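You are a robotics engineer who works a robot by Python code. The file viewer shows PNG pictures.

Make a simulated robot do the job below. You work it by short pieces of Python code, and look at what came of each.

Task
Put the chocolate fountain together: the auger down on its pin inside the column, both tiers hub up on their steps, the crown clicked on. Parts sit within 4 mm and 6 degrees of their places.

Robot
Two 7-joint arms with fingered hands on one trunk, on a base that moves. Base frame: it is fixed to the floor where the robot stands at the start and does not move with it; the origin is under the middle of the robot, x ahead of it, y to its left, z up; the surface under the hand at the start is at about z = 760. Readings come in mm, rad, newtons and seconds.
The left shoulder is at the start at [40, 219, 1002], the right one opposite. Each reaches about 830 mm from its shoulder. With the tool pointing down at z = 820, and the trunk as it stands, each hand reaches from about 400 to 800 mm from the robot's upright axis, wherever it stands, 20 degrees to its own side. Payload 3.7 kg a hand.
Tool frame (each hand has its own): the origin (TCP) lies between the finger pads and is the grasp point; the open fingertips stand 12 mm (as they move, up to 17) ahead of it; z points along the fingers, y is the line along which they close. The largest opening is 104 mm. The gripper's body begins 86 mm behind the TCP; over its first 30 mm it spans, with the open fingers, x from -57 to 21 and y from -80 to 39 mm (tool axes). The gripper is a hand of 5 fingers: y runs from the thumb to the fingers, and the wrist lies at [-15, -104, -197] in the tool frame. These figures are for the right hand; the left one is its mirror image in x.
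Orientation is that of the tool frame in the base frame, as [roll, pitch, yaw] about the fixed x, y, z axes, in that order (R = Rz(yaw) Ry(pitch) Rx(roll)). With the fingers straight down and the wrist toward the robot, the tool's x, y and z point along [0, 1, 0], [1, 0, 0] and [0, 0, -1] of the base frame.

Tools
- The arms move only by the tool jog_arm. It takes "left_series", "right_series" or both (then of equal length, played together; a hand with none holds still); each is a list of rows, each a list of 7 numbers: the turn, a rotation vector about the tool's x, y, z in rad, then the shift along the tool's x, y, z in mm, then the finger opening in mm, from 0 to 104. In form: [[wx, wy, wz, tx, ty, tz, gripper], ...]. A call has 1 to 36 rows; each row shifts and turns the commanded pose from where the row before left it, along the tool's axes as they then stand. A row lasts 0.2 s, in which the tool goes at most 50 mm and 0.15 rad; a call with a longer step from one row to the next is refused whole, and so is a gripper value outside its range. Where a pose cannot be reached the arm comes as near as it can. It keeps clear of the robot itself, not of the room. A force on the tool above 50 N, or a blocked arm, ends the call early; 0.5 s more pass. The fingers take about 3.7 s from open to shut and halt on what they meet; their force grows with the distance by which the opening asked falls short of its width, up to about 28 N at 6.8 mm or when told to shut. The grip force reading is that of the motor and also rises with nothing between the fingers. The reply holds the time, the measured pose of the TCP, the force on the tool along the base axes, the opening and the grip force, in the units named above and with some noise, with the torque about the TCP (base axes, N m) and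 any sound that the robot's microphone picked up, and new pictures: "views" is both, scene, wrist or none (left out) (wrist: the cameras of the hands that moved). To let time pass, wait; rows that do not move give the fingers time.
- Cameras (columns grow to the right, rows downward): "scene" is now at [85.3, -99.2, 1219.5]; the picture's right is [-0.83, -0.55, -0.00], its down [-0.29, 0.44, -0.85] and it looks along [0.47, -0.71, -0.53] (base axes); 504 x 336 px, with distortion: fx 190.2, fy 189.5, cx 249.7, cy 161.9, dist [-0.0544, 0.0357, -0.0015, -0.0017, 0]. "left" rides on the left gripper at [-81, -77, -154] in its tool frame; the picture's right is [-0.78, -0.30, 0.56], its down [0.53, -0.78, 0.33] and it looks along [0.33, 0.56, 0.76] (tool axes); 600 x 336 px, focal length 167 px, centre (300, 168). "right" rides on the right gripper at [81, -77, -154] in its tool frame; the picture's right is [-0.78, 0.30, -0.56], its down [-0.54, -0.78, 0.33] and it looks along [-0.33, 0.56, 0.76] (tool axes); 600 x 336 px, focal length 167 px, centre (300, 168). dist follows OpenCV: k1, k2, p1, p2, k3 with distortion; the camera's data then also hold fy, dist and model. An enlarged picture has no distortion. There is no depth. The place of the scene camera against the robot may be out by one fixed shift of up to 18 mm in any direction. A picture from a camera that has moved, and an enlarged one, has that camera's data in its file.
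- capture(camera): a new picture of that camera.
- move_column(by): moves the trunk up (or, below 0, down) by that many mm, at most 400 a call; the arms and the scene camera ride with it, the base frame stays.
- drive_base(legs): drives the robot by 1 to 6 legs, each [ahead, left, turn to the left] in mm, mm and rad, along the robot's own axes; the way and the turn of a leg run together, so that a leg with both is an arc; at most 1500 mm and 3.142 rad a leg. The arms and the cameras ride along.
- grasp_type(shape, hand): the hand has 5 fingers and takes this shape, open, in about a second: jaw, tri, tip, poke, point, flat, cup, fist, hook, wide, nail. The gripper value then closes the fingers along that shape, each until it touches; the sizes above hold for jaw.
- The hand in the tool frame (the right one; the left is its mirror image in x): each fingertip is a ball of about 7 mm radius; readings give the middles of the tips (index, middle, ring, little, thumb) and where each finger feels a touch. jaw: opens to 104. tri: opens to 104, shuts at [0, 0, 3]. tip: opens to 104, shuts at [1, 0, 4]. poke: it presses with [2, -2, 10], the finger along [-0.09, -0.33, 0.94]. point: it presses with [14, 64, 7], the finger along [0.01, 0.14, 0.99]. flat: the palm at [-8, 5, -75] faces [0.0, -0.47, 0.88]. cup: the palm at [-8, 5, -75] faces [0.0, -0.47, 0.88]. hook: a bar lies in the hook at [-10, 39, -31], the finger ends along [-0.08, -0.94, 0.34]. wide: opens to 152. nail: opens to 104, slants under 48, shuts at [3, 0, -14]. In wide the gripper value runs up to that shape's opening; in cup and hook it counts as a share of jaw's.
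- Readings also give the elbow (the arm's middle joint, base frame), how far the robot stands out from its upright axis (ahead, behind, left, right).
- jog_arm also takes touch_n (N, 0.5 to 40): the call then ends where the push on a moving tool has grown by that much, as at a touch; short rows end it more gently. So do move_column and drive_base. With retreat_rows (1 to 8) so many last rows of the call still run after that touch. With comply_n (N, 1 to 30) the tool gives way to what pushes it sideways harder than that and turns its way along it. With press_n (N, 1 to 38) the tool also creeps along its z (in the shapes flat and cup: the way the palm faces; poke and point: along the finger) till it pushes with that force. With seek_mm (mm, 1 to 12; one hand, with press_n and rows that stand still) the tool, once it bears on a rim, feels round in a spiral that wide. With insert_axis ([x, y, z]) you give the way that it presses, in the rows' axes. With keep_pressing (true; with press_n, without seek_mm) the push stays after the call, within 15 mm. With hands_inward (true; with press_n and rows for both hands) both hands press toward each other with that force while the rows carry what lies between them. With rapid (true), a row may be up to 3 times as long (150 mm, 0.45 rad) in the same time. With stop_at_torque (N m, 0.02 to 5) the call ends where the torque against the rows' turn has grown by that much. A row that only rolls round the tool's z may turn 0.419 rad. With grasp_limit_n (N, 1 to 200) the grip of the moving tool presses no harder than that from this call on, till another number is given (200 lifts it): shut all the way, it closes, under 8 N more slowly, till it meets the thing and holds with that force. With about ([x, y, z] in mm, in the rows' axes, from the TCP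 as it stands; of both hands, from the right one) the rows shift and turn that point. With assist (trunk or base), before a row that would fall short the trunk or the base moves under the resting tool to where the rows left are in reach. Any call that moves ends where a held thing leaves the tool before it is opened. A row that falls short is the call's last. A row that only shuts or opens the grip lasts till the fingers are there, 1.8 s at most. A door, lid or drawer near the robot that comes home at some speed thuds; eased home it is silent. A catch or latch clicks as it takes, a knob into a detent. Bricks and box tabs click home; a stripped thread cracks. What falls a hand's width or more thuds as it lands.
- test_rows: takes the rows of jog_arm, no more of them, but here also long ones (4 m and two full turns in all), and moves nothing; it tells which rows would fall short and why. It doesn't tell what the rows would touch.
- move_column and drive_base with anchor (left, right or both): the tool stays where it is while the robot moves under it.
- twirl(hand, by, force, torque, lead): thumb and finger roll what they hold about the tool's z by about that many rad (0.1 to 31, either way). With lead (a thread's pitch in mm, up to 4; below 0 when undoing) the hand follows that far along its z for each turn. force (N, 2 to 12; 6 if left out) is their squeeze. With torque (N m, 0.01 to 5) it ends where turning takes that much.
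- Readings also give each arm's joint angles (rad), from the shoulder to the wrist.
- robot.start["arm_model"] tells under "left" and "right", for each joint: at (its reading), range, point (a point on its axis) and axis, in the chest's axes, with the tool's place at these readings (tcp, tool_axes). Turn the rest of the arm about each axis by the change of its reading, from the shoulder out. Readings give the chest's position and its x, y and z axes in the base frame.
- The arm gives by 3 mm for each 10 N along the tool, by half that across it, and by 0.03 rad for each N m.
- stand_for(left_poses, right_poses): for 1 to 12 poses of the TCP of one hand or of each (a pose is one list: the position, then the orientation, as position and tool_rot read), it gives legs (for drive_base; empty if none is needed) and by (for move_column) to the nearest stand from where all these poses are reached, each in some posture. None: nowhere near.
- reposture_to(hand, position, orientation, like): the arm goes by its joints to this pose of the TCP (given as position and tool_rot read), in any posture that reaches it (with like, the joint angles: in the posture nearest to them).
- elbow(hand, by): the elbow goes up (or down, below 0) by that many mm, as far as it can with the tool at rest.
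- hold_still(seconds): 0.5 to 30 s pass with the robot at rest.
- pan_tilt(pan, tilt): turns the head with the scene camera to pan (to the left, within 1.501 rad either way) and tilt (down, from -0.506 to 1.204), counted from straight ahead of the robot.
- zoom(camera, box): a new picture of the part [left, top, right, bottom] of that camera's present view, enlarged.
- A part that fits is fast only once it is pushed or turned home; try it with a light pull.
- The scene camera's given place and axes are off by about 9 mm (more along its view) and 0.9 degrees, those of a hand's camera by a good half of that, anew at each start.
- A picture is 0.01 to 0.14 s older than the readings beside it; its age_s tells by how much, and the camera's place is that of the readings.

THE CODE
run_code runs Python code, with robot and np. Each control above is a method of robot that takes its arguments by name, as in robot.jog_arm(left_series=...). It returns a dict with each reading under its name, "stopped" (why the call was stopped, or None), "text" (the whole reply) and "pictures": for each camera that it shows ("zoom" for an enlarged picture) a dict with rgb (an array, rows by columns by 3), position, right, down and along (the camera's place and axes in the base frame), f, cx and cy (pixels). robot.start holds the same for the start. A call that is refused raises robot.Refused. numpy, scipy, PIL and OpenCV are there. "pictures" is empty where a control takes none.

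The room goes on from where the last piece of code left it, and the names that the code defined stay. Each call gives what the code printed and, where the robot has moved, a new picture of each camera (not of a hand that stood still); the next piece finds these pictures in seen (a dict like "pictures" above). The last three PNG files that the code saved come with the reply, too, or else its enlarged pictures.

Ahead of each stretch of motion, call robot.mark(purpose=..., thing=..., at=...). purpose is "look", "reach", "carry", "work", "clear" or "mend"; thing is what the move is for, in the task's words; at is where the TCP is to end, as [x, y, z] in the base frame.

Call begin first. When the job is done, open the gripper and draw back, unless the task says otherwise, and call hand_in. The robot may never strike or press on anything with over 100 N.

Request:
begin()

```text
The code runs in /workdir/runs/start0.
t: 0.0
left_position: [358.2, -52.9, 1113.4]
left_tool_rot: [-3.14, 0.0, 1.574]
left_contact_force: [0.0, -0.2, 0.0]
left_wrist_torque: [0.02, 0.0, -0.03]
left_gripper_width: 103.6
left_gripper_force: 0.0
left_shape: jaw
left_fingertips: [[-5.8, 58.2, 3.5], [11.1, 59.5, 4.4], [28.6, 59.6, 0.2], [43.2, 56.5, -18.6], [-0.3, -59.1, 2.6]]
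left_joint angles: [2.217, 0.103, -1.18, 1.606, -1.555, 1.962, -1.635]
left_elbow: [286.8, 231.1, 1201.6]
right_position: [406.1, -424.1, 1116.4]
right_tool_rot: [-3.14, -0.003, 1.569]
right_contact_force: [-0.1, -0.5, -1.1]
right_wrist_torque: [0.0, -0.01, 0.02]
right_gripper_width: 103.6
right_gripper_force: 0.1
right_shape: jaw
right_fingertips: [[6.0, 59.3, 2.7], [-10.7, 58.8, 4.1], [-28.4, 59.2, 0.7], [-43.1, 56.8, -19.1], [-0.4, -58.9, 1.7]]
right_joint angles: [1.923, 1.161, -0.855, 1.564, 1.438, -2.012, 0.33]
right_elbow: [171.6, -502.1, 1060.5]
trunk travel left (down, up): [-239.0, 232.0]
robot x, y, heading: [-2.5, 2.0, -0.005]
stands out: [481.0, 423.0, 294.0, 575.0]
chest position: [1.1, -1.6, 1001.4]
chest axes: [[1.0, 0.0, -0.0008], [0.0, 1.0, 0.0022], [0.0008, -0.0022, 1.0]]
head pan, tilt: [-0.983, 0.552]
at 0 s; pictures: scene, right, left
```

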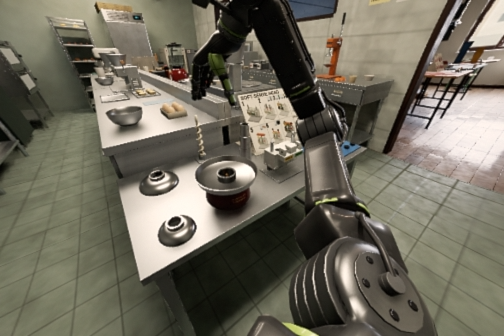

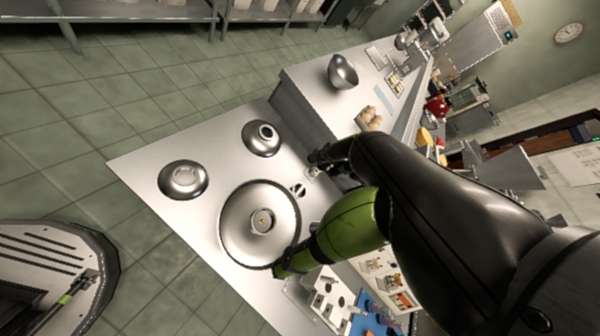

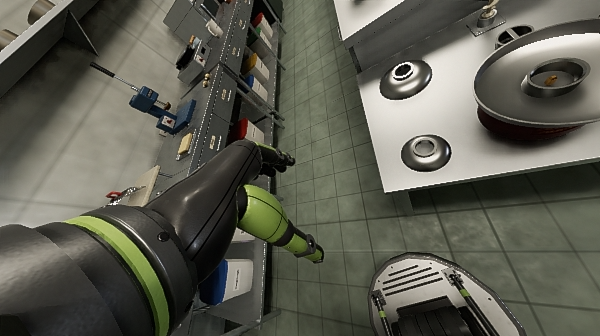

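```python
from PIL import Image
import cv2
print(robot.start.keys())
for k,v in robot.start['pictures'].items():
    print(k,{a:(b if a!='rgb' else b.shape) for a,b in v.items()})
z1=robot.zoom(camera='scene',box=[130,100,290,260])
z2=robot.zoom(camera='right',box=[145,100,345,290])
z3=robot.zoom(camera='left',box=[370,0,600,190])
for z in (z1,z2,z3):
    print({a:(b if a!='rgb' else b.shape) for a,b in z['pictures']['zoom'].items()})
print(robot.start['arm_model'])
```

```text
dict_keys(['stopped', 'text', 't', 'left_position', 'left_tool_rot', 'left_contact_force', 'left_wrist_torque', 'left_gripper_width', 'left_gripper_force', 'left_shape', 'left_fingertips', 'left_joint angles', 'left_elbow', 'right_position', 'right_tool_rot', 'right_contact_force', 'right_wrist_torque', 'right_gripper_width', 'right_gripper_force', 'right_shape', 'right_fingertips', 'right_joint angles', 'right_elbow', 'trunk travel left (down, up)', 'robot x, y, heading', 'stands out', 'chest position', 'chest axes', 'head pan, tilt', 'pictures', 'arm_model'])
scene {'position': array([  85.3,  -99.2, 1219.5]), 'right': array([-8.322e-01, -5.544e-01, -5.000e-04]), 'down': array([-0.291 ,  0.4377, -0.8507]), 'along': array([ 0.4719, -0.7078, -0.5256]), 'f': 190.2, 'cx': 249.7, 'cy': 161.9, 'fy': 189.5, 'dist': array([-0.0544,  0.0357, -0.0015, -0.0017,  0.    ]), 'model': 'radial', 'age_s': 0.12, 'rgb': (336, 504, 3)}
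right {'position': array([ 327.4, -342.1, 1272.8]), 'right': array([ 0.2969, -0.7766,  0.5557]), 'down': array([-0.7768, -0.5349, -0.3325]), 'along': array([ 0.5554, -0.333 , -0.762 ]), 'f': 166.7, 'cx': 300.0, 'cy': 168.0, 'age_s': 0.116, 'rgb': (336, 600, 3)}
left {'position': array([ 281.4, -134.5, 1266.6]), 'right': array([-0.2946, -0.7767, -0.5567]), 'down': array([-0.7783,  0.533 , -0.3319]), 'along': array([ 0.5545,  0.3355, -0.7616]), 'f': 166.7, 'cx': 300.0, 'cy': 168.0, 'age_s': 0.09, 'rgb': (336, 600, 3)}
{'position': array([  85.3,  -99.2, 1219.5]), 'right': array([-8.322e-01, -5.544e-01, -5.000e-04]), 'down': array([-0.291 ,  0.4377, -0.8507]), 'along': array([ 0.4719, -0.7078, -0.5256]), 'f': 385.5, 'cx': 333.8, 'cy': 127.6, 'age_s': 0.12, 'rgb': (332, 504, 3)}
{'position': array([ 327.4, -342.1, 1272.8]), 'right': array([ 0.2969, -0.7766,  0.5557]), 'down': array([-0.7768, -0.5349, -0.3325]), 'along': array([ 0.5554, -0.333 , -0.762 ]), 'f': 294.8, 'cx': 397.3, 'cy': 120.3, 'age_s': 0.116, 'rgb': (336, 600, 3)}
{'position': array([ 281.4, -134.5, 1266.6]), 'right': array([-0.2946, -0.7767, -0.5567]), 'down': array([-0.7783,  0.533 , -0.3319]), 'along': array([ 0.5545,  0.3355, -0.7616]), 'f': 294.8, 'cx': 69.5, 'cy': 297.1, 'age_s': 0.09, 'rgb': (336, 600, 3)}
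{'left': {'at': [2.21674, 0.10367, -1.17984, 1.60483, -1.55579, 1.96123, -1.63468], 'range': [[-1.15192, 2.96706], [-0.40143, 2.56563], [-2.56563, 2.56563], [0.03491, 2.51327], [-2.86234, 2.86234], [-2.00713, 2.00713], [-3.00197, 3.00197]], 'point': [[39.2, 152.8, 0.3], [39.2, 221.3, 0.1], [114.8, 231.3, 57.1], [288.0, 236.2, 197.4], [286.9, 151.3, 241.8], [251.0, -32.3, 310.1], [284.1, -32.4, 266.2]], 'axis': [[0.0, -1.0, 0.0022], [-0.6025, 0.0017, 0.7981], [-0.7938, -0.1048, -0.599], [0.5886, -0.3805, -0.7133], [0.1801, 0.9219, -0.3432], [0.7969, 0.0678, 0.6003], [-0.6018, 0.0021, 0.7986]], 'slides': [False, False, False, False, False, False, False], 'tcp': [355.5, -47.9, 112.9], 'tool_axes': [[-0.002, 1.0, -0.0041], [1.0, 0.002, 0.0], [0.0, -0.0041, -1.0]]}, 'right': {'at': [1.92318, 1.16134, -0.85556, 1.56382, 1.43902, -2.01184, 0.33004], 'range': [[-1.15192, 2.96706], [-0.40143, 2.56563], [-2.56563, 2.56563], [0.03491, 2.51327], [-2.86234, 2.86234], [-2.00713, 2.00713], [-3.00197, 3.00197]], 'point': [[39.2, -148.5, 0.9], [39.2, -217.0, 1.1], [74.8, -304.3, 14.4], [166.2, -501.8, 62.5], [213.5, -492.5, 145.3], [298.2, -433.5, 315.5], [331.3, -433.7, 271.6]], 'axis': [[0.0, -1.0, 0.0022], [0.3458, -0.002, -0.9383], [0.3735, -0.9171, 0.1396], [-0.8256, -0.26, 0.5008], [0.4256, 0.296, 0.8552], [0.2588, -0.9453, 0.1984], [0.6025, -0.0026, -0.7982]], 'slides': [False, False, False, False, False, False, False], 'tcp': [402.8, -419.2, 118.3], 'tool_axes': [[-0.0002, 1.0, -0.0034], [1.0, 0.0002, 0.0008], [0.0008, -0.0034, -1.0]]}}
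at 0 s; pictures: 002_zoom.png, 003_zoom.png, 004_zoom.png
```

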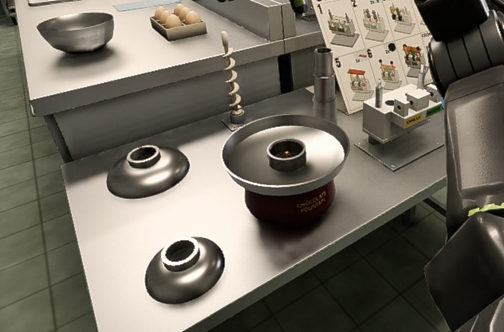

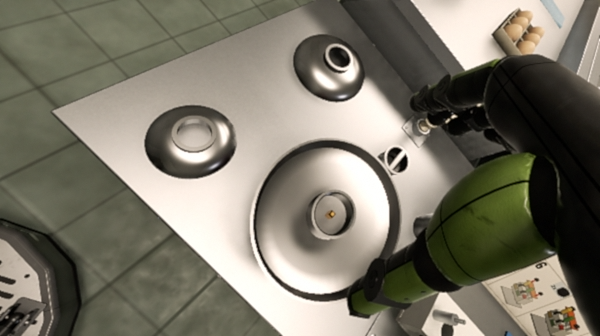

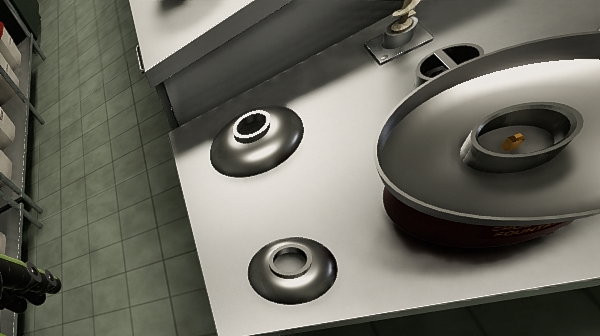

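```python
def Z(cam,box,name=None,scale=2):
    z=robot.zoom(camera=cam,box=box)['pictures']['zoom']
    if name:
        im=Image.fromarray(z['rgb']); im=im.resize((im.width*scale,im.height*scale),Image.LANCZOS); im.save(name)
    return z
za=Z('scene',[180,108,270,168],'a.png')
zb=Z('scene',[185,150,275,210],'b.png')
zc=Z('right',[235,160,335,240],'c.png')
```

```text
at 0 s; pictures: a.png, b.png, c.png
```

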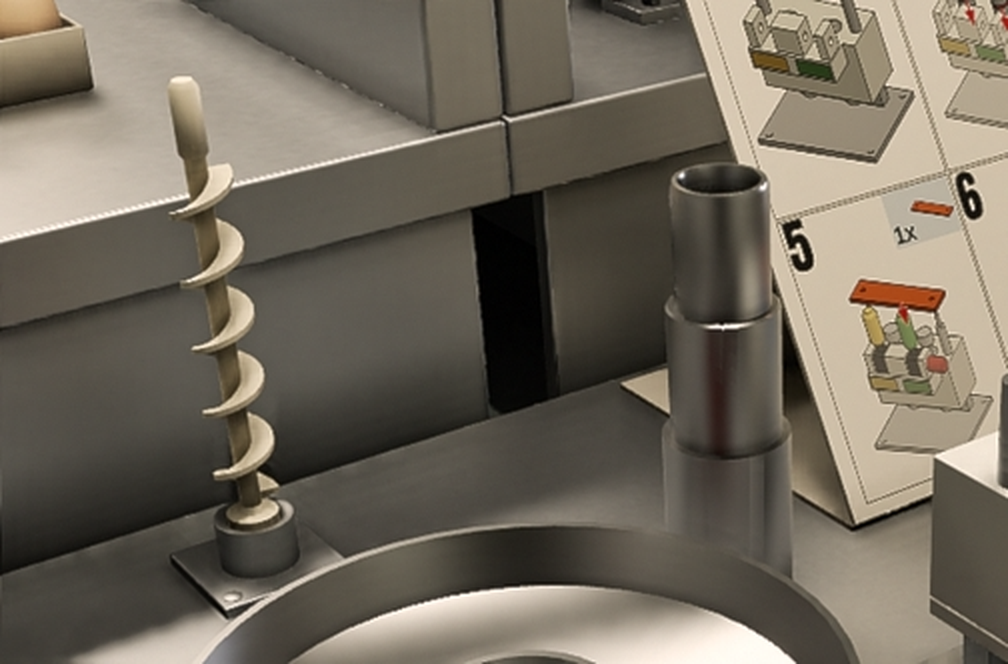

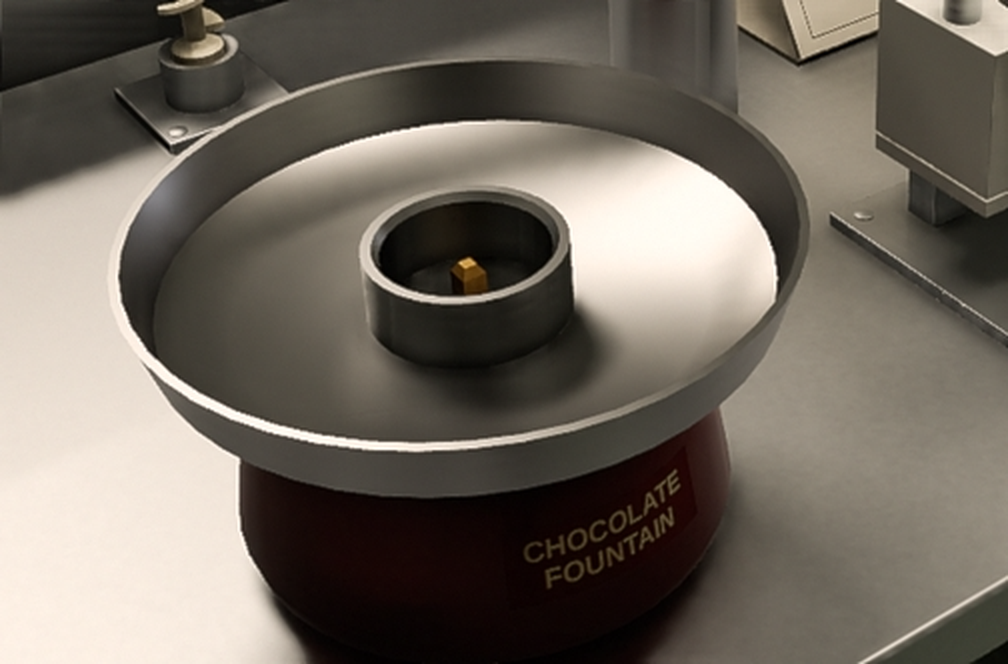

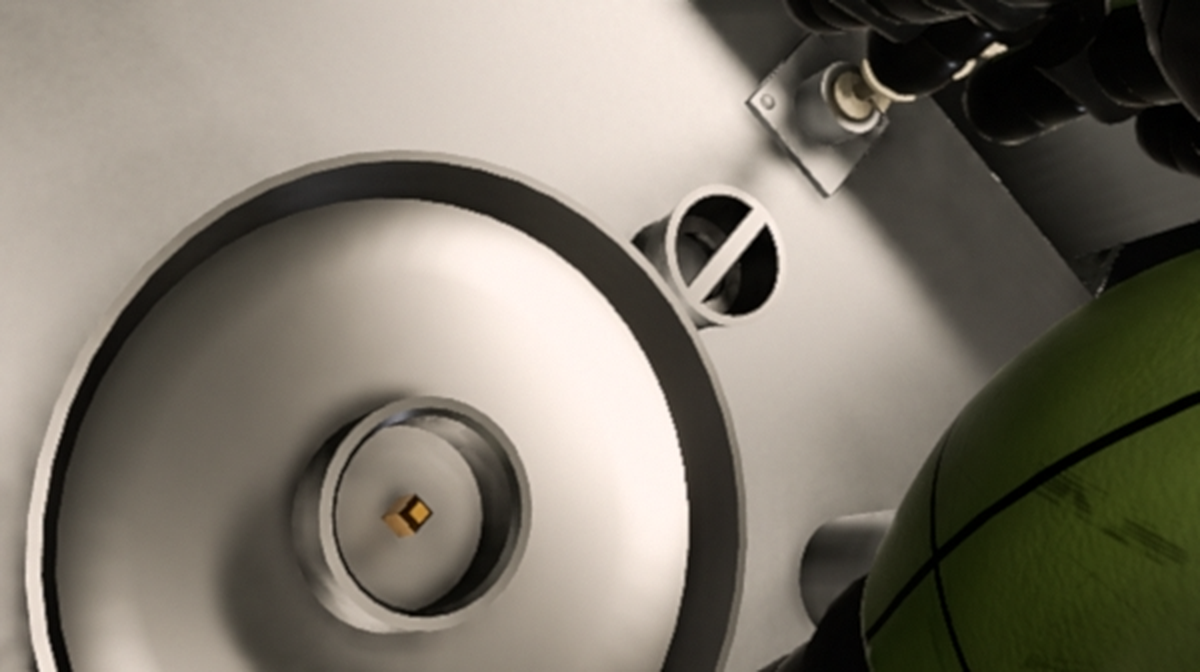

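```python
zd=Z('left',[470,0,600,110],'a.png')
ze=Z('left',[370,50,460,180],'b.png')
zf=Z('right',[150,110,290,210],'c.png')
```

```text
at 0 s; pictures: a.png, b.png, c.png
```

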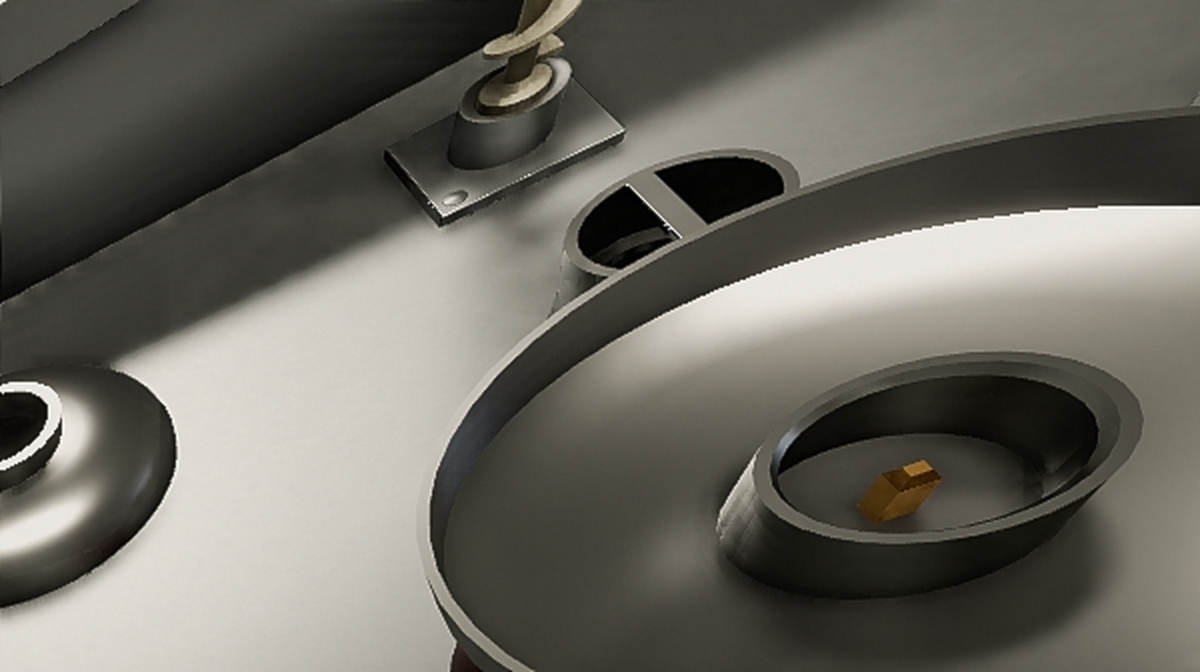

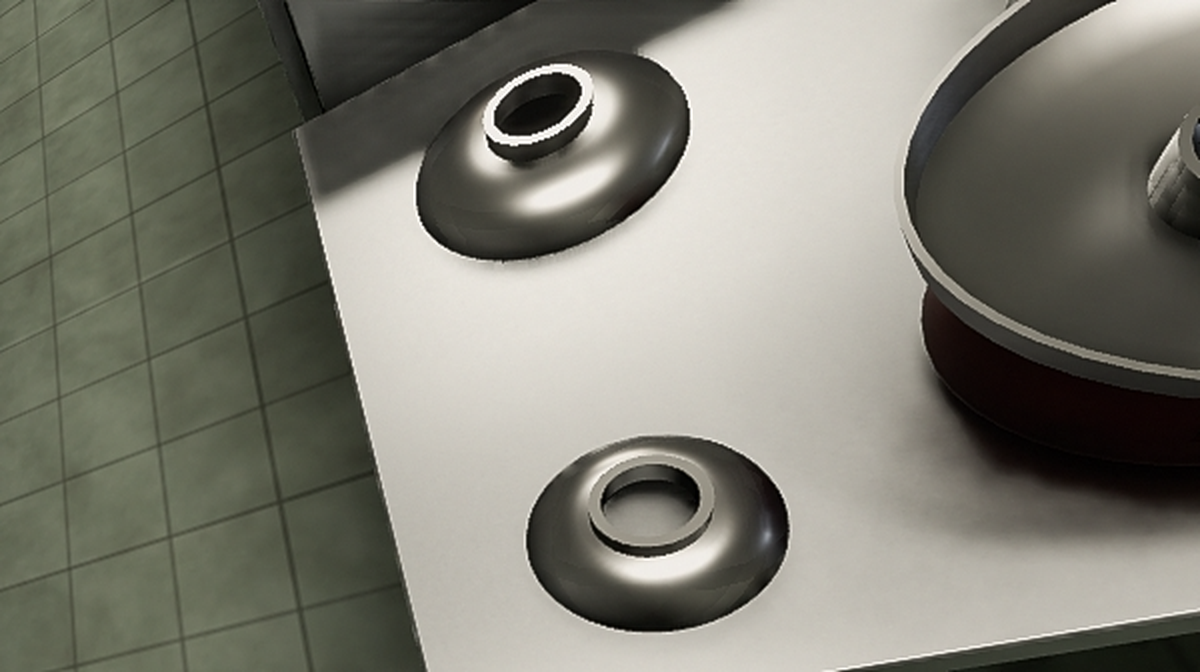

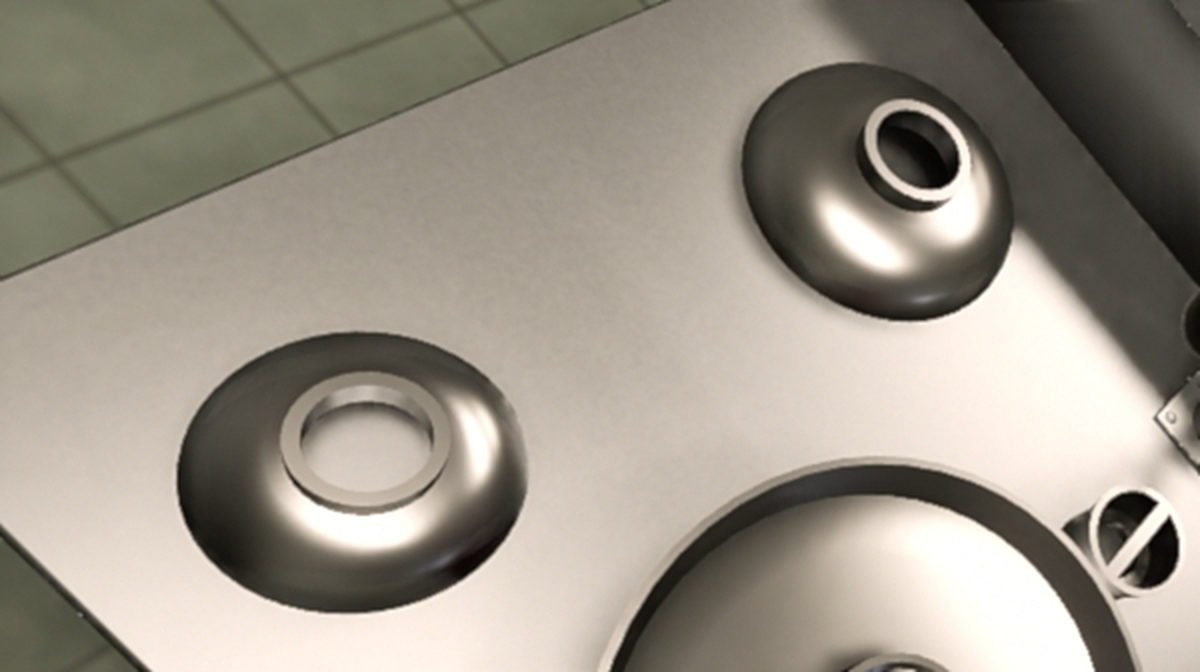

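```python
from scipy.spatial.transform import Rotation as Rot
from scipy.optimize import least_squares
np.set_printoptions(precision=3,suppress=True,linewidth=160)
def ray(p,u,v,s=2):
    # pixel in image upscaled by s
    u=(u+0.5)/s-0.5; v=(v+0.5)/s-0.5
    d=p['along']+p['right']*(u-p['cx'])/p['f']+p['down']*(v-p['cy'])/p.get('fy',p['f'])
    return np.array(p['position'],float),d/np.linalg.norm(d)
def tri(*rs):
    A=np.zeros((3,3));b=np.zeros(3)
    for o,d in rs:
        M=np.eye(3)-np.outer(d,d);A+=M;b+=M@o
    x=np.linalg.solve(A,b)
    return x,[round(float(np.linalg.norm(np.cross(x-o,d))),1) for o,d in rs]
def onz(r,z):
    o,d=r; return o+d*(z-o[2])/d[2]
def proj(p,X,s=2):
    X=np.atleast_2d(X)-p['position']
    z=X@p['along']
    u=p['cx']+p['f']*(X@p['right'])/z; v=p['cy']+p.get('fy',p['f'])*(X@p['down'])/z
    return np.c_[(u+.5)*s-.5,(v+.5)*s-.5]
print('pin top',tri(ray(zb,468,262),ray(zc,419,511),ray(zd,917,468)))
print('pin top hands',tri(ray(zc,419,511),ray(zd,917,468)))
print('screw',tri(ray(za,233,596),ray(zc,768,101),ray(zd,455,197)))
print('screw hands',tri(ray(zc,768,101),ray(zd,455,197)))
print('crown',tri(ray(zc,726,254),ray(zd,672,210)))
print('tierA far hub',tri(ray(ze,538,104),ray(zf,916,150)))
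print('tierB near hub',tri(ray(ze,651,499),ray(zf,366,438)))
```

```text
pin top (array([ 435.637, -480.531,  849.174]), [7.1, 5.1, 10.8])
pin top hands (array([ 444.627, -493.868,  817.272]), [4.8, 4.8])
screw (array([ 712.644, -601.972,  737.392]), [9.6, 2.5, 11.4])
screw hands (array([ 746.264, -626.309,  691.855]), [1.6, 1.6])
crown (array([ 629.824, -610.102,  737.515]), [2.2, 2.2])
tierA far hub (array([ 735.667, -382.52 ,  773.996]), [3.7, 3.7])
tierB near hub (array([ 461.671, -266.825,  790.341]), [2.0, 2.0])
at 0 s; pictures: none, as the robot has not moved
```

```python
zg=Z('scene',[105,150,215,223],'a.png')
zh=Z('scene',[120,205,240,290],'b.png')
zi=Z('right',[90,120,230,210],'c.png')
```

```text
at 0 s; pictures: a.png, b.png, c.png
```

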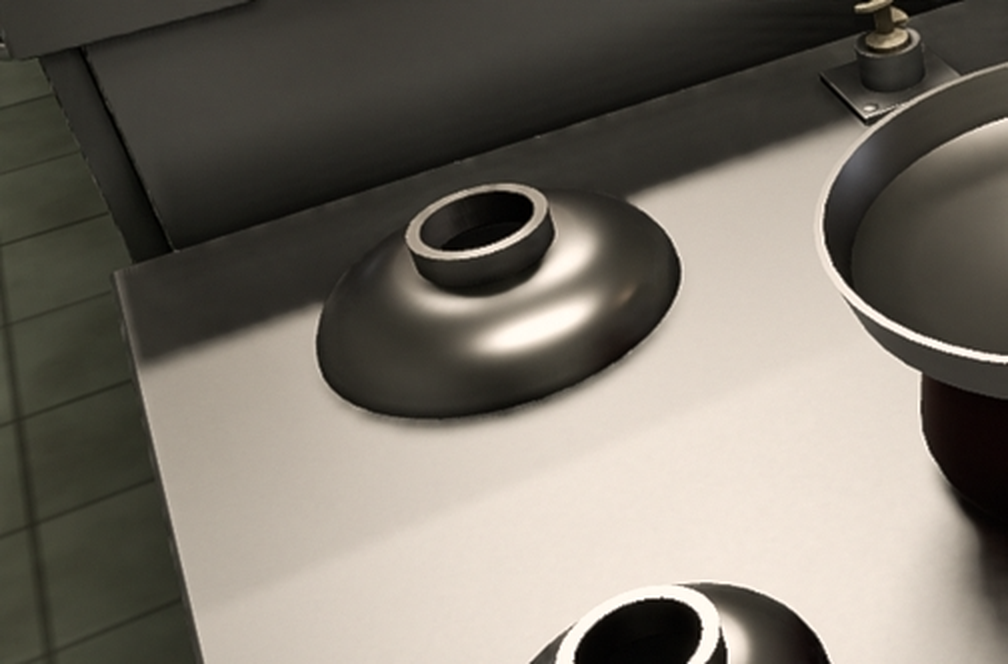

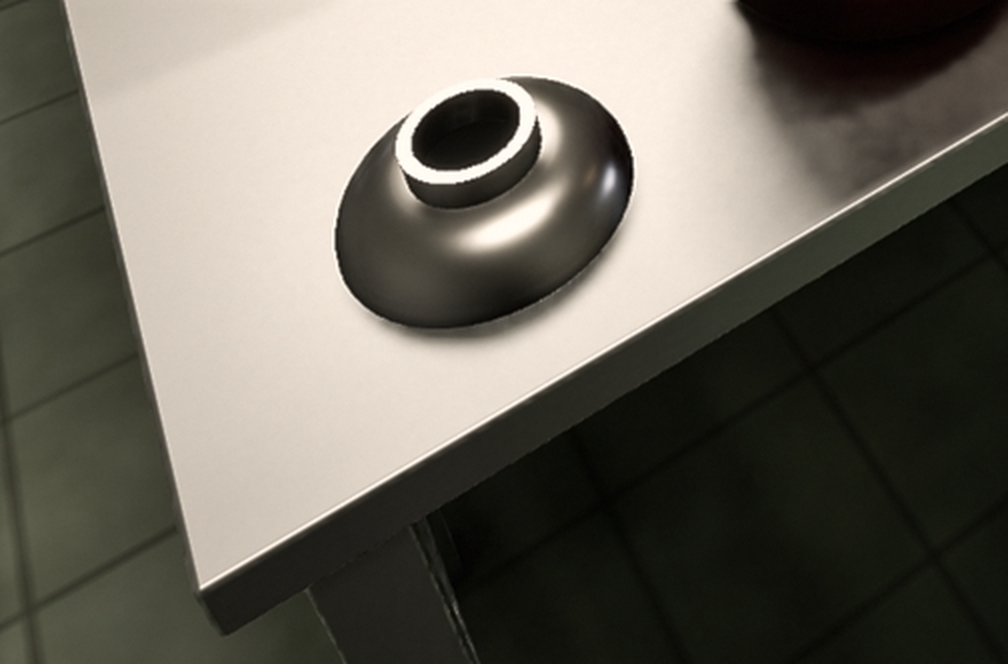

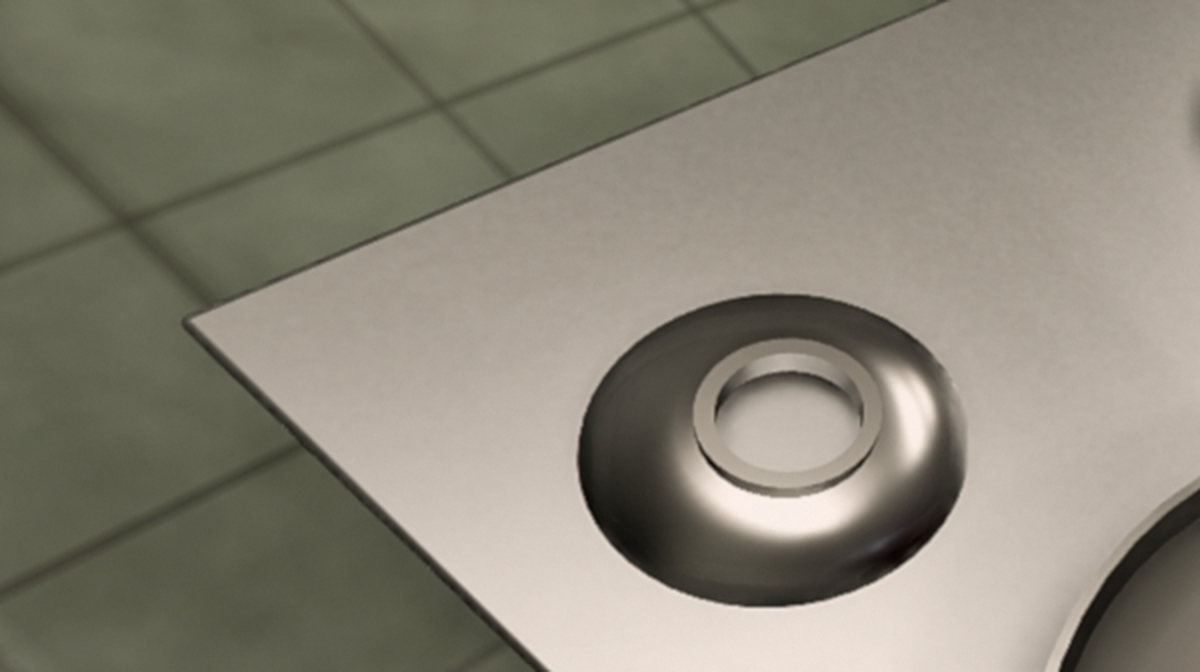

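```python
zj=Z('left',[370,110,530,200],'a.png')
zk=Z('right',[230,45,400,140],'b.png')
zl=Z('right',[205,190,365,280],'c.png')
```

```text
at 0 s; pictures: a.png, b.png, c.png
```

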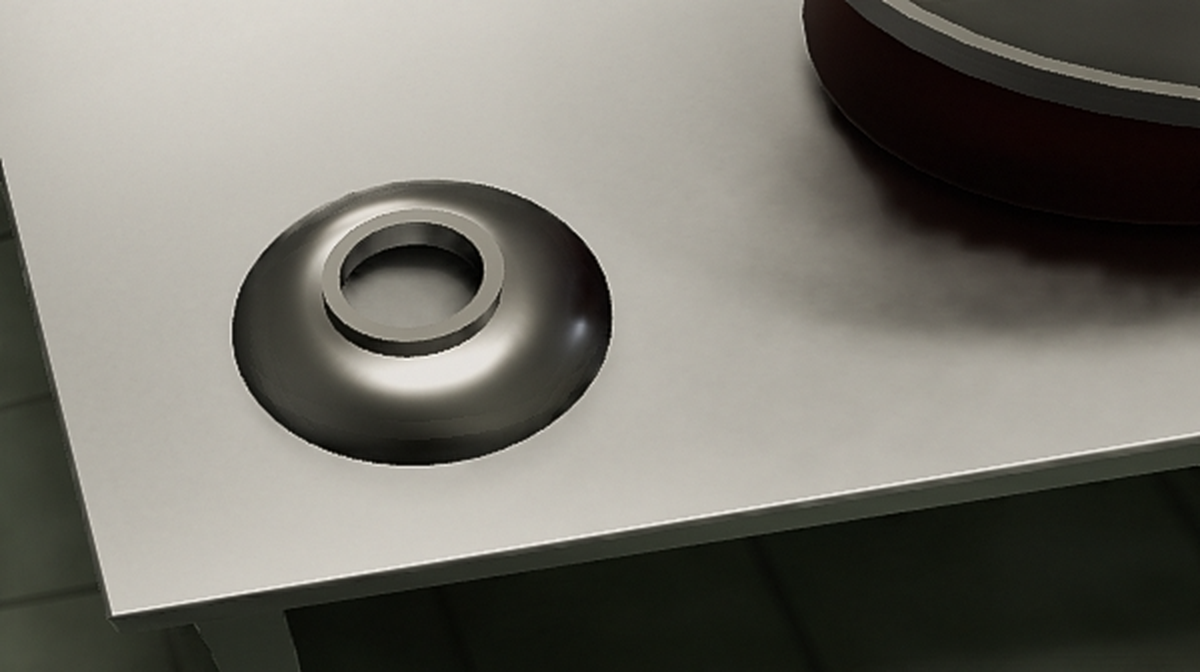

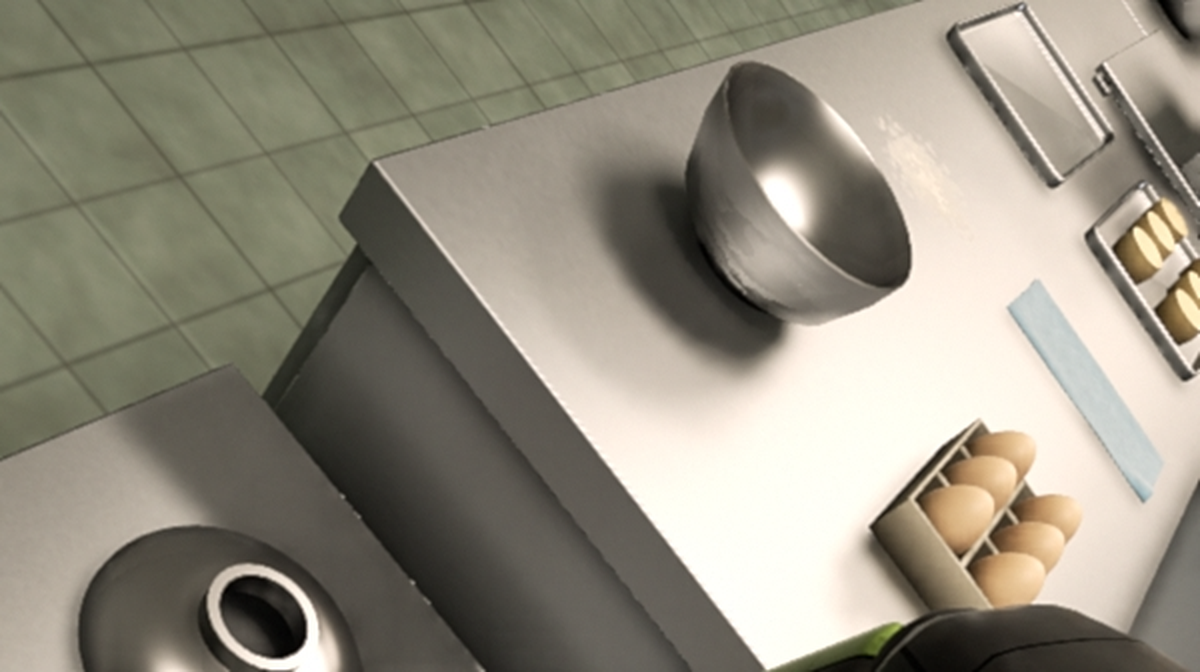

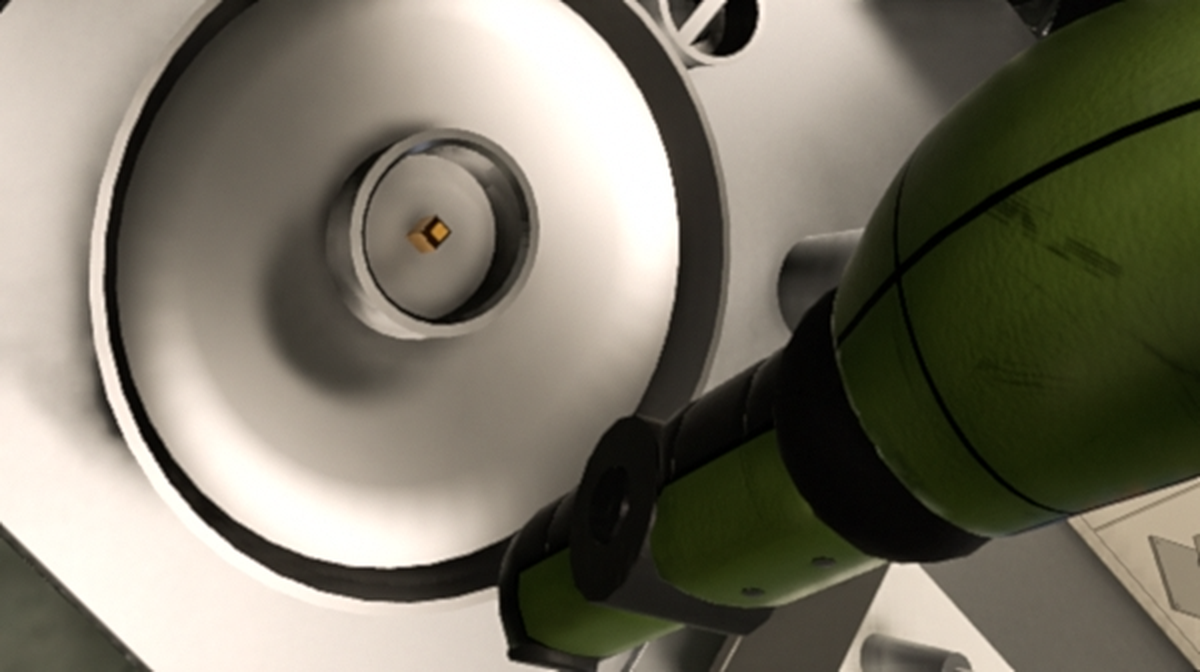

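```python
class BA:
    def __init__(s):
        s.P={}; s.prior={}; s.obs=[]; s.extra=[]
        for c,(a,b) in dict(scene=(0.012,10.),left=(0.007,4.),right=(0.007,4.)).items():
            s.add('cam_'+c,np.zeros(6),[a]*3+[b]*3)
    def add(s,n,v,sig=None):
        s.P[n]=np.atleast_1d(np.array(v,float))
        if sig is not None: s.prior[n]=(s.P[n].copy(),np.atleast_1d(np.array(sig,float)))
        elif n in s.prior: del s.prior[n]
    def reg(s,p,cam,shot):
        p['cam']=cam; p['shot']='shot_%s_%s'%(cam,shot)
        if p['shot'] not in s.P: s.add(p['shot'],np.zeros(6),[0.002]*3+[0.8]*3)
    def cam(s,p,P=None):
        P=P or s.P
        R=np.c_[p['right'],p['down'],p['along']]
        U,_,Vt=np.linalg.svd(R); R=U@Vt
        c=P['cam_'+p['cam']]+(P[p['shot']] if p.get('shot') in P else 0)
        q=dict(p); R2=R@Rot.from_rotvec(c[:3]).as_matrix()
        q['position']=np.array(p['position'])+R@c[3:]; q['right'],q['down'],q['along']=R2.T
        return q
    def pt(s,p,fn,uv,sig=1.5,tag=''): s.obs.append(('p',p,fn,np.array([uv],float),sig,tag))
    def circ(s,p,fn,uvs,sig=1.5,tag=''): s.obs.append(('c',p,fn,np.array(uvs,float),sig,tag))
    def line(s,p,fn,uvs,sig=1.5,tag=''): s.obs.append(('l',p,fn,np.array(uvs,float),sig,tag))
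    def cyl(s,p,fn,uvs,sig=1.5,tag=''): s.obs.append(('y',p,fn,np.array(uvs,float),sig,tag))
    def res1(s,o,P,cache):
        k,p,fn,uv,sig,tag=o
        if id(p) not in cache: cache[id(p)]=s.cam(p,P)
        q=cache[id(p)]
        if k=='p': return ((proj(q,fn(P))-uv).ravel())/sig
        if k=='l':
            a,b=proj(q,np.array(fn(P))); t=(b-a)/np.linalg.norm(b-a)
            return ((uv-a)@np.array([-t[1],t[0]]))/sig
        u=(uv+.5)/2-.5
        D=q['along']+np.outer((u[:,0]-q['cx'])/q['f'],q['right'])+np.outer((u[:,1]-q['cy'])/q.get('fy',q['f']),q['down'])
        if k=='y':
            g=fn(P); c,r=np.array(g[0]),g[1]; ax=np.array(g[2]) if len(g)>2 else np.array([0,0,1.])
            def dist(D):
                n=np.cross(D,ax); n/=np.linalg.norm(n,axis=1)[:,None]
                return np.abs(n@(c-q['position']))-r
        else:
            g=fn(P); c,r=np.array(g[0]),g[1]; ax=np.array(g[2]) if len(g)>2 else np.array([0,0,1.])
            def dist(D):
                X=q['position']+D*(((c-q['position'])@ax)/(D@ax))[:,None]
                return np.linalg.norm(X-c,axis=1)-r
        d0=dist(D); gx=dist(D+q['right']/q['f']/2*.1)-d0; gy=dist(D+q['down']/q['f']/2*.1)-d0
        return d0/(np.hypot(gx,gy)*10)/sig
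    def solve(s,verbose=True,fixed=()):
        names=[n for n in s.P if n not in fixed]; sz=np.cumsum([0]+[len(s.P[n]) for n in names])
        def un(x):
            P=dict(s.P); P.update({n:x[sz[i]:sz[i+1]] for i,n in enumerate(names)}); return P
        def f(x):
            P=un(x); cache={}
            r=[s.res1(o,P,cache) for o in s.obs]+[(P[n]-m)/sg for n,(m,sg) in s.prior.items()]+[np.atleast_1d(e(P)) for e in s.extra]
            return np.concatenate(r)
        r=least_squares(f,np.concatenate([s.P[n] for n in names]),x_scale='jac',loss='soft_l1',f_scale=2,max_nfev=40)
        s.P={k:v.copy() for k,v in un(r.x).items()}
        C=np.linalg.pinv(r.jac.T@r.jac); sd=np.sqrt(np.diag(C)); s.sd={n:sd[sz[i]:sz[i+1]] for i,n in enumerate(names)}
        if verbose:
            print('cost',r.cost,len(r.fun))
            for n in names:
                if not n.startswith('shot') or verbose>1: print(n,s.P[n],'+-',s.sd[n])
            for o in s.obs:
                e=s.res1(o,s.P,{})
                if np.abs(e).max()>2.5: print('big',o[5],o[1]['shot'],e)
ba=BA()
for p in (za,zb,zg,zh): ba.reg(p,'scene',0)
for p in (zc,zf,zi,zk,zl): ba.reg(p,'right',0)
for p in (zd,ze,zj): ba.reg(p,'left',0)
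ba.add('T',760,4)
ba.add('c1',[390,-110]);ba.add('c2',[860,-330]);ba.add('F',[436,-480]);ba.add('pinz',860);ba.add('screw',[700,-600,764])
ba.add('sock',[870,33]);ba.add('rim',[875,105])
ba.add('A',[730,-380,795,28,22,68]);ba.add('B',[460,-267,790,25,19,55]);ba.add('K',[610,-590,790,24])
ba.add('pl1',[720,-580,764]);ba.add('pl2',[680,-560,764]);ba.add('pl3',[660,-620,764])
T=lambda n:(lambda P:np.r_[P[n][:2],P['T']])
Q=lambda n:(lambda P:P[n][:3])
ba.pt(zh,T('c1'),(201,588),tag='c1');ba.pt(zi,T('c1'),(190,320),tag='c1');ba.pt(zj,T('c1'),(113,614),tag='c1')
ba.pt(zg,T('c2'),(117,272),tag='c2');ba.pt(zk,T('c2'),(232,366),tag='c2');ba.pt(ze,T('c2'),(297,130),tag='c2')
pin=lambda P:np.r_[P['F'],P['pinz']]
ba.pt(zb,pin,(468,262),tag='pin');ba.pt(zc,pin,(419,511),tag='pin');ba.pt(zd,pin,(917,468),tag='pin')
ba.pt(za,Q('screw'),(233,596),tag='scr');ba.pt(zc,Q('screw'),(768,101),tag='scr');ba.pt(zd,Q('screw'),(455,197),tag='scr')
ba.pt(za,Q('pl1'),(171,555),tag='pl1');ba.pt(zd,Q('pl1'),(386,151),tag='pl1')
ba.pt(za,Q('pl2'),(226,613),tag='pl2');ba.pt(zd,Q('pl2'),(442,217),tag='pl2');ba.pt(zc,Q('pl2'),(749,102),tag='pl2')
ba.pt(zd,Q('pl3'),(626,128),tag='pl3');ba.pt(zc,Q('pl3'),(829,195),tag='pl3')
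ba.extra.append(lambda P:np.array([P['pl1'][2]-P['pl2'][2],P['pl3'][2]-P['pl2'][2],(P['pl2'][2]-P['T'][0]-4)/5])/0.2)
sock=lambda P:(np.r_[P['F'],P['sock'][0]],P['sock'][1])
ba.circ(zb,sock,[(359,250),(470,185),(572,238),(460,305)],tag='sock')
ba.circ(zc,sock,[(319,510),(428,396),(531,510),(420,631)],tag='sock')
ba.circ(zd,sock,[(753,475),(1010,351),(1143,420),(880,544)],tag='sock')
rim=lambda P:(np.r_[P['F'],P['rim'][0]],P['rim'][1])
ba.circ(zb,rim,[(108,275),(520,58),(810,220),(400,452)],tag='rim')
ba.circ(zc,rim,[(26,560),(400,150),(747,560)],tag='rim')
ba.circ(zl,rim,[(88,290),(730,230),(400,613)],tag='rim')
ba.circ(zd,rim,[(417,520),(802,187),(1190,106)],tag='rim')
hubo=lambda n:(lambda P:(P[n][:3],P[n][3])); hubi=lambda n:(lambda P:(P[n][:3],P[n][4])); skirt=lambda n:(lambda P:(np.r_[P[n][:2],P['T']+1],P[n][5]))
ba.circ(zg,hubo('A'),[(406,237),(497,183),(550,205),(455,259)],tag='A');ba.circ(zg,hubi('A'),[(420,234),(495,191),(535,208),(460,250)],tag='Ai')
ba.circ(ze,hubo('A'),[(483,120),(560,63),(594,88),(517,146)],tag='A');ba.circ(ze,hubi('A'),[(494,117),(556,72),(582,91),(521,136)],tag='Ai')
ba.circ(zf,hubo('A'),[(863,140),(905,98),(970,162),(927,203)],tag='A');ba.circ(zf,hubi('A'),[(876,141),(907,110),(959,160),(925,190)],tag='Ai')
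ba.circ(zg,skirt('A'),[(316,345),(430,418),(682,268),(600,371)],tag='As')
ba.circ(ze,skirt('A'),[(416,195),(500,261),(690,120),(620,225)],tag='As')
ba.circ(zf,skirt('A'),[(741,165),(850,63),(905,320),(1014,220)],tag='As')
ba.circ(zh,hubo('B'),[(396,150),(490,78),(537,112),(440,184)],tag='B');ba.circ(zh,hubi('B'),[(412,145),(486,89),(521,116),(447,170)],tag='Bi')
ba.circ(zi,hubo('B'),[(693,413),(790,338),(883,411),(785,488)],tag='B');ba.circ(zi,hubi('B'),[(713,412),(790,353),(864,411),(786,472)],tag='Bi')
ba.circ(zj,hubo('B'),[(321,278),(415,208),(504,270),(410,342)],tag='B');ba.circ(zj,hubi('B'),[(340,277),(415,222),(485,271),(411,327)],tag='Bi')
ba.circ(zh,skirt('B'),[(335,240),(435,328),(634,170),(560,285)],tag='Bs')
ba.circ(zi,skirt('B'),[(577,458),(785,293),(967,440),(765,606)],tag='Bs')
ba.circ(zj,skirt('B'),[(232,335),(415,465),(612,312)],tag='Bs')
ba.circ(zc,hubo('K'),[(667,247),(718,184),(785,262),(733,324)],tag='K')
ba.circ(zd,hubo('K'),[(565,243),(735,148),(801,180)],tag='K')
ba.solve()
```

```text
cost 35.31790631291652 181
cam_scene [  0.006  -0.008   0.004   4.599   5.744 -14.254] +- [0.003 0.005 0.004 4.133 3.169 5.078]
cam_left [  0.004   0.006   0.002  -0.769  -1.486 -10.415] +- [0.004 0.004 0.004 3.37  3.2   4.52 ]
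cam_right [-0.006 -0.007 -0.004 -3.995 -1.207 17.012] +- [0.004 0.004 0.004 3.819 3.048 4.245]
T [761.151] +- [3.958]
c1 [ 413.539 -133.232] +- [3.927 3.504]
c2 [ 874.141 -295.647] +- [7.074 4.507]
F [ 431.462 -477.065] +- [4.022 4.334]
pinz [857.187] +- [3.576]
screw [ 685.048 -580.453  766.801] +- [5.808 5.726 4.345]
sock [864.856  31.925] +- [3.53  0.352]
rim [870.659 104.608] +- [3.511 1.103]
A [ 703.922 -379.166  806.527   28.653   22.445   74.995] +- [5.454 4.268 3.726 0.395 0.339 0.845]
B [ 457.324 -272.861  801.304   24.729   19.478   54.627] +- [3.966 3.467 3.751 0.292 0.248 0.583]
K [ 585.889 -568.91   803.824   28.593] +- [4.965 5.423 4.197 0.394]
pl1 [ 734.958 -590.585  765.323] +- [6.121 5.847 4.059]
pl2 [ 680.161 -571.87   765.314] +- [5.599 5.55  4.055]
pl3 [ 661.87  -628.221  765.333] +- [5.552 6.011 4.059]
at 0 s; pictures: none, as the robot has not moved
```

```python
_old=BA.cam
def cam2(s,p,P=None):
    P=P or s.P
    q=_old(s,p,P)
    k=1+P['f_'+p['cam']][0]
    if 'fy' in q: q['fy']=q['fy']*k
    q['f']=q['f']*k
    return q
BA.cam=cam2
for c in ('scene','left','right'):
    ba.add('f_'+c,0,0.004)
    ba.prior['cam_'+c][1][5]*=2
ba.add('C',[500,-660]);ba.add('Ctop',[950,18]);ba.add('Cs2',[900,21]);ba.add('Cs1',[850,24])
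cc=lambda n:(lambda P:(np.r_[P['C'],P[n][0]],P[n][1]))
ba.circ(za,cc('Ctop'),[(670,181),(720,162),(769,180),(720,198)],tag='Ctop')
ba.cyl(za,cc('Ctop'),[(671,200),(674,280),(770,200),(772,280)],tag='Ctopy')
ba.circ(za,cc('Cs2'),[(665,306),(722,329),(782,304)],tag='Cs2')
ba.cyl(za,cc('Cs2'),[(666,330),(668,400),(782,330),(783,400)],tag='Cs2y')
ba.circ(za,cc('Cs1'),[(662,432),(725,459),(792,430)],tag='Cs1')
ba.cyl(za,cc('Cs1'),[(663,450),(665,520),(792,450),(793,560)],tag='Cs1y')
ba.circ(zc,lambda P:(np.r_[P['C'],P['T']],P['Cs1'][1]),[(799,575),(808,536),(806,612)],tag='Cbot')
ba.cyl(zc,cc('Cs1'),[(840,517),(890,510)],tag='Cs1y')
ba.add('G',[698,-609]);ba.add('Gtop',970);ba.add('hold',[785,15])
ba.pt(za,lambda P:np.r_[P['G'],P['Gtop']],(181,79),tag='Gtop')
hh=lambda P:(np.r_[P['G'],P['hold'][0]],P['hold'][1])
ba.circ(za,hh,[(215,518),(255,534),(294,511)],tag='hold')
ba.circ(zc,hh,[(821,88),(840,62),(858,133)],tag='hold')
ba.circ(zd,hh,[(459,106),(485,122),(572,70)],tag='hold')
ba.solve()
def show(p,name,circs=(),pts=(),s=2):
    im=np.array(Image.fromarray(p['rgb']).resize((p['rgb'].shape[1]*s,p['rgb'].shape[0]*s),Image.LANCZOS))
    q=ba.cam(p)
    th=np.linspace(0,2*np.pi,48)
    for c,r in circs:
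        for u,v in proj(q,np.array(c)+r*np.c_[np.cos(th),np.sin(th),0*th],s): cv2.circle(im,(int(round(u)),int(round(v))),1,(255,0,0),-1)
    for X in pts:
        u,v=proj(q,X,s)[0]; cv2.drawMarker(im,(int(round(u)),int(round(v))),(0,255,255),cv2.MARKER_CROSS,9,1)
    Image.fromarray(im).save(name)
P=ba.P
def axis_h(p,uv,xy):
    o,d=ray(ba.cam(p),*uv); t=((np.array(xy)-o[:2])@d[:2])/(d[:2]@d[:2]); X=o+t*d
    return round(X[2],1), round(float(np.linalg.norm(X[:2]-xy)),1)
for n,uv in dict(top=(181,79),kl=(168,95),kr=(199,92),kbl=(177,150),kbr=(207,148),shl=(186,172),shr=(206,165),fl=(170,215),fr=(233,175),fl2=(193,348),fr2=(254,315),footl=(227,515),footr=(279,512)).items(): print(n,axis_h(za,uv,P['G']))
print('col inner',axis_h(za,(678,180),P['C']),axis_h(za,(761,179),P['C']))
show(za,'a.png',[cc(n)(P) for n in('Ctop','Cs2','Cs1')]+[hh(P),rim(P)],[np.r_[P['G'],P['Gtop']]])
zm=Z('right',[285,178,312,202],'b.png')
zn=Z('scene',[186,110,212,136],'c.png')
```

```text
cost 92.24562282190429 222
cam_scene [  0.007  -0.01    0.003   8.26    4.244 -16.904] +- [0.003 0.005 0.004 4.41  3.178 5.794]
cam_left [  0.004   0.006   0.001  -0.547  -1.606 -14.067] +- [0.004 0.004 0.004 3.464 3.235 4.941]
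cam_right [-0.007 -0.003 -0.005 -2.315 -0.852 16.053] +- [0.004 0.004 0.004 3.643 3.104 4.785]
T [760.511] +- [3.919]
c1 [ 413.012 -135.013] +- [4.058 3.468]
c2 [ 877.241 -298.239] +- [6.958 4.436]
F [ 430.864 -480.379] +- [4.115 4.213]
pinz [858.003] +- [3.563]
screw [ 687.655 -585.896  765.678] +- [5.836 5.679 4.335]
sock [865.694  32.096] +- [3.522 0.359]
rim [871.586 105.24 ] +- [3.506 1.13 ]
A [ 705.7   -382.347  806.267   28.878   22.624   75.513] +- [5.421 4.156 3.702 0.402 0.344 0.864]
B [ 456.925 -275.295  801.393   24.868   19.588   54.9  ] +- [4.059 3.357 3.724 0.297 0.251 0.594]
K [ 587.633 -574.736  802.171   28.944] +- [4.972 5.36  4.177 0.404]
pl1 [ 737.87  -595.793  764.425] +- [6.134 5.764 4.022]
pl2 [ 682.561 -577.049  764.412] +- [5.621 5.462 4.018]
pl3 [ 663.941 -634.002  764.418] +- [5.585 5.928 4.022]
f_scene [0.003] +- [0.004]
f_left [-0.001] +- [0.003]
f_right [-0.004] +- [0.004]
C [ 482.877 -662.137] +- [4.675 5.91 ]
Ctop [967.641  17.628] +- [3.287 0.293]
Cs2 [919.836  21.393] +- [3.373 0.326]
Cs1 [869.715  25.054] +- [3.544 0.386]
G [ 700.435 -614.21 ] +- [5.914 5.904]
Gtop [979.872] +- [3.378]
hold [788.016  17.034] +- [4.136 0.316]
big Cbot shot_right_0 [-2.804 15.605 -1.181]
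big Cs1y shot_right_0 [5.591 6.382]
big Gtop shot_scene_0 [ 3.11  -0.268]
top (np.float64(979.9), 1.7)
kl (np.float64(974.2), 7.5)
kr (np.float64(974.2), 4.2)
kbl (np.float64(952.3), 7.5)
kbr (np.float64(951.9), 3.9)
shl (np.float64(943.1), 5.4)
shr (np.float64(945.1), 2.5)
fl (np.float64(926.4), 14.2)
fr (np.float64(940.0), 12.2)
fl2 (np.float64(868.8), 13.9)
fr2 (np.float64(880.1), 12.2)
footl (np.float64(790.0), 11.4)
footr (np.float64(787.9), 10.3)
col inner (np.float64(967.9), 14.9) (np.float64(967.7), 14.4)
at 0 s; pictures: a.png, b.png, c.png
```

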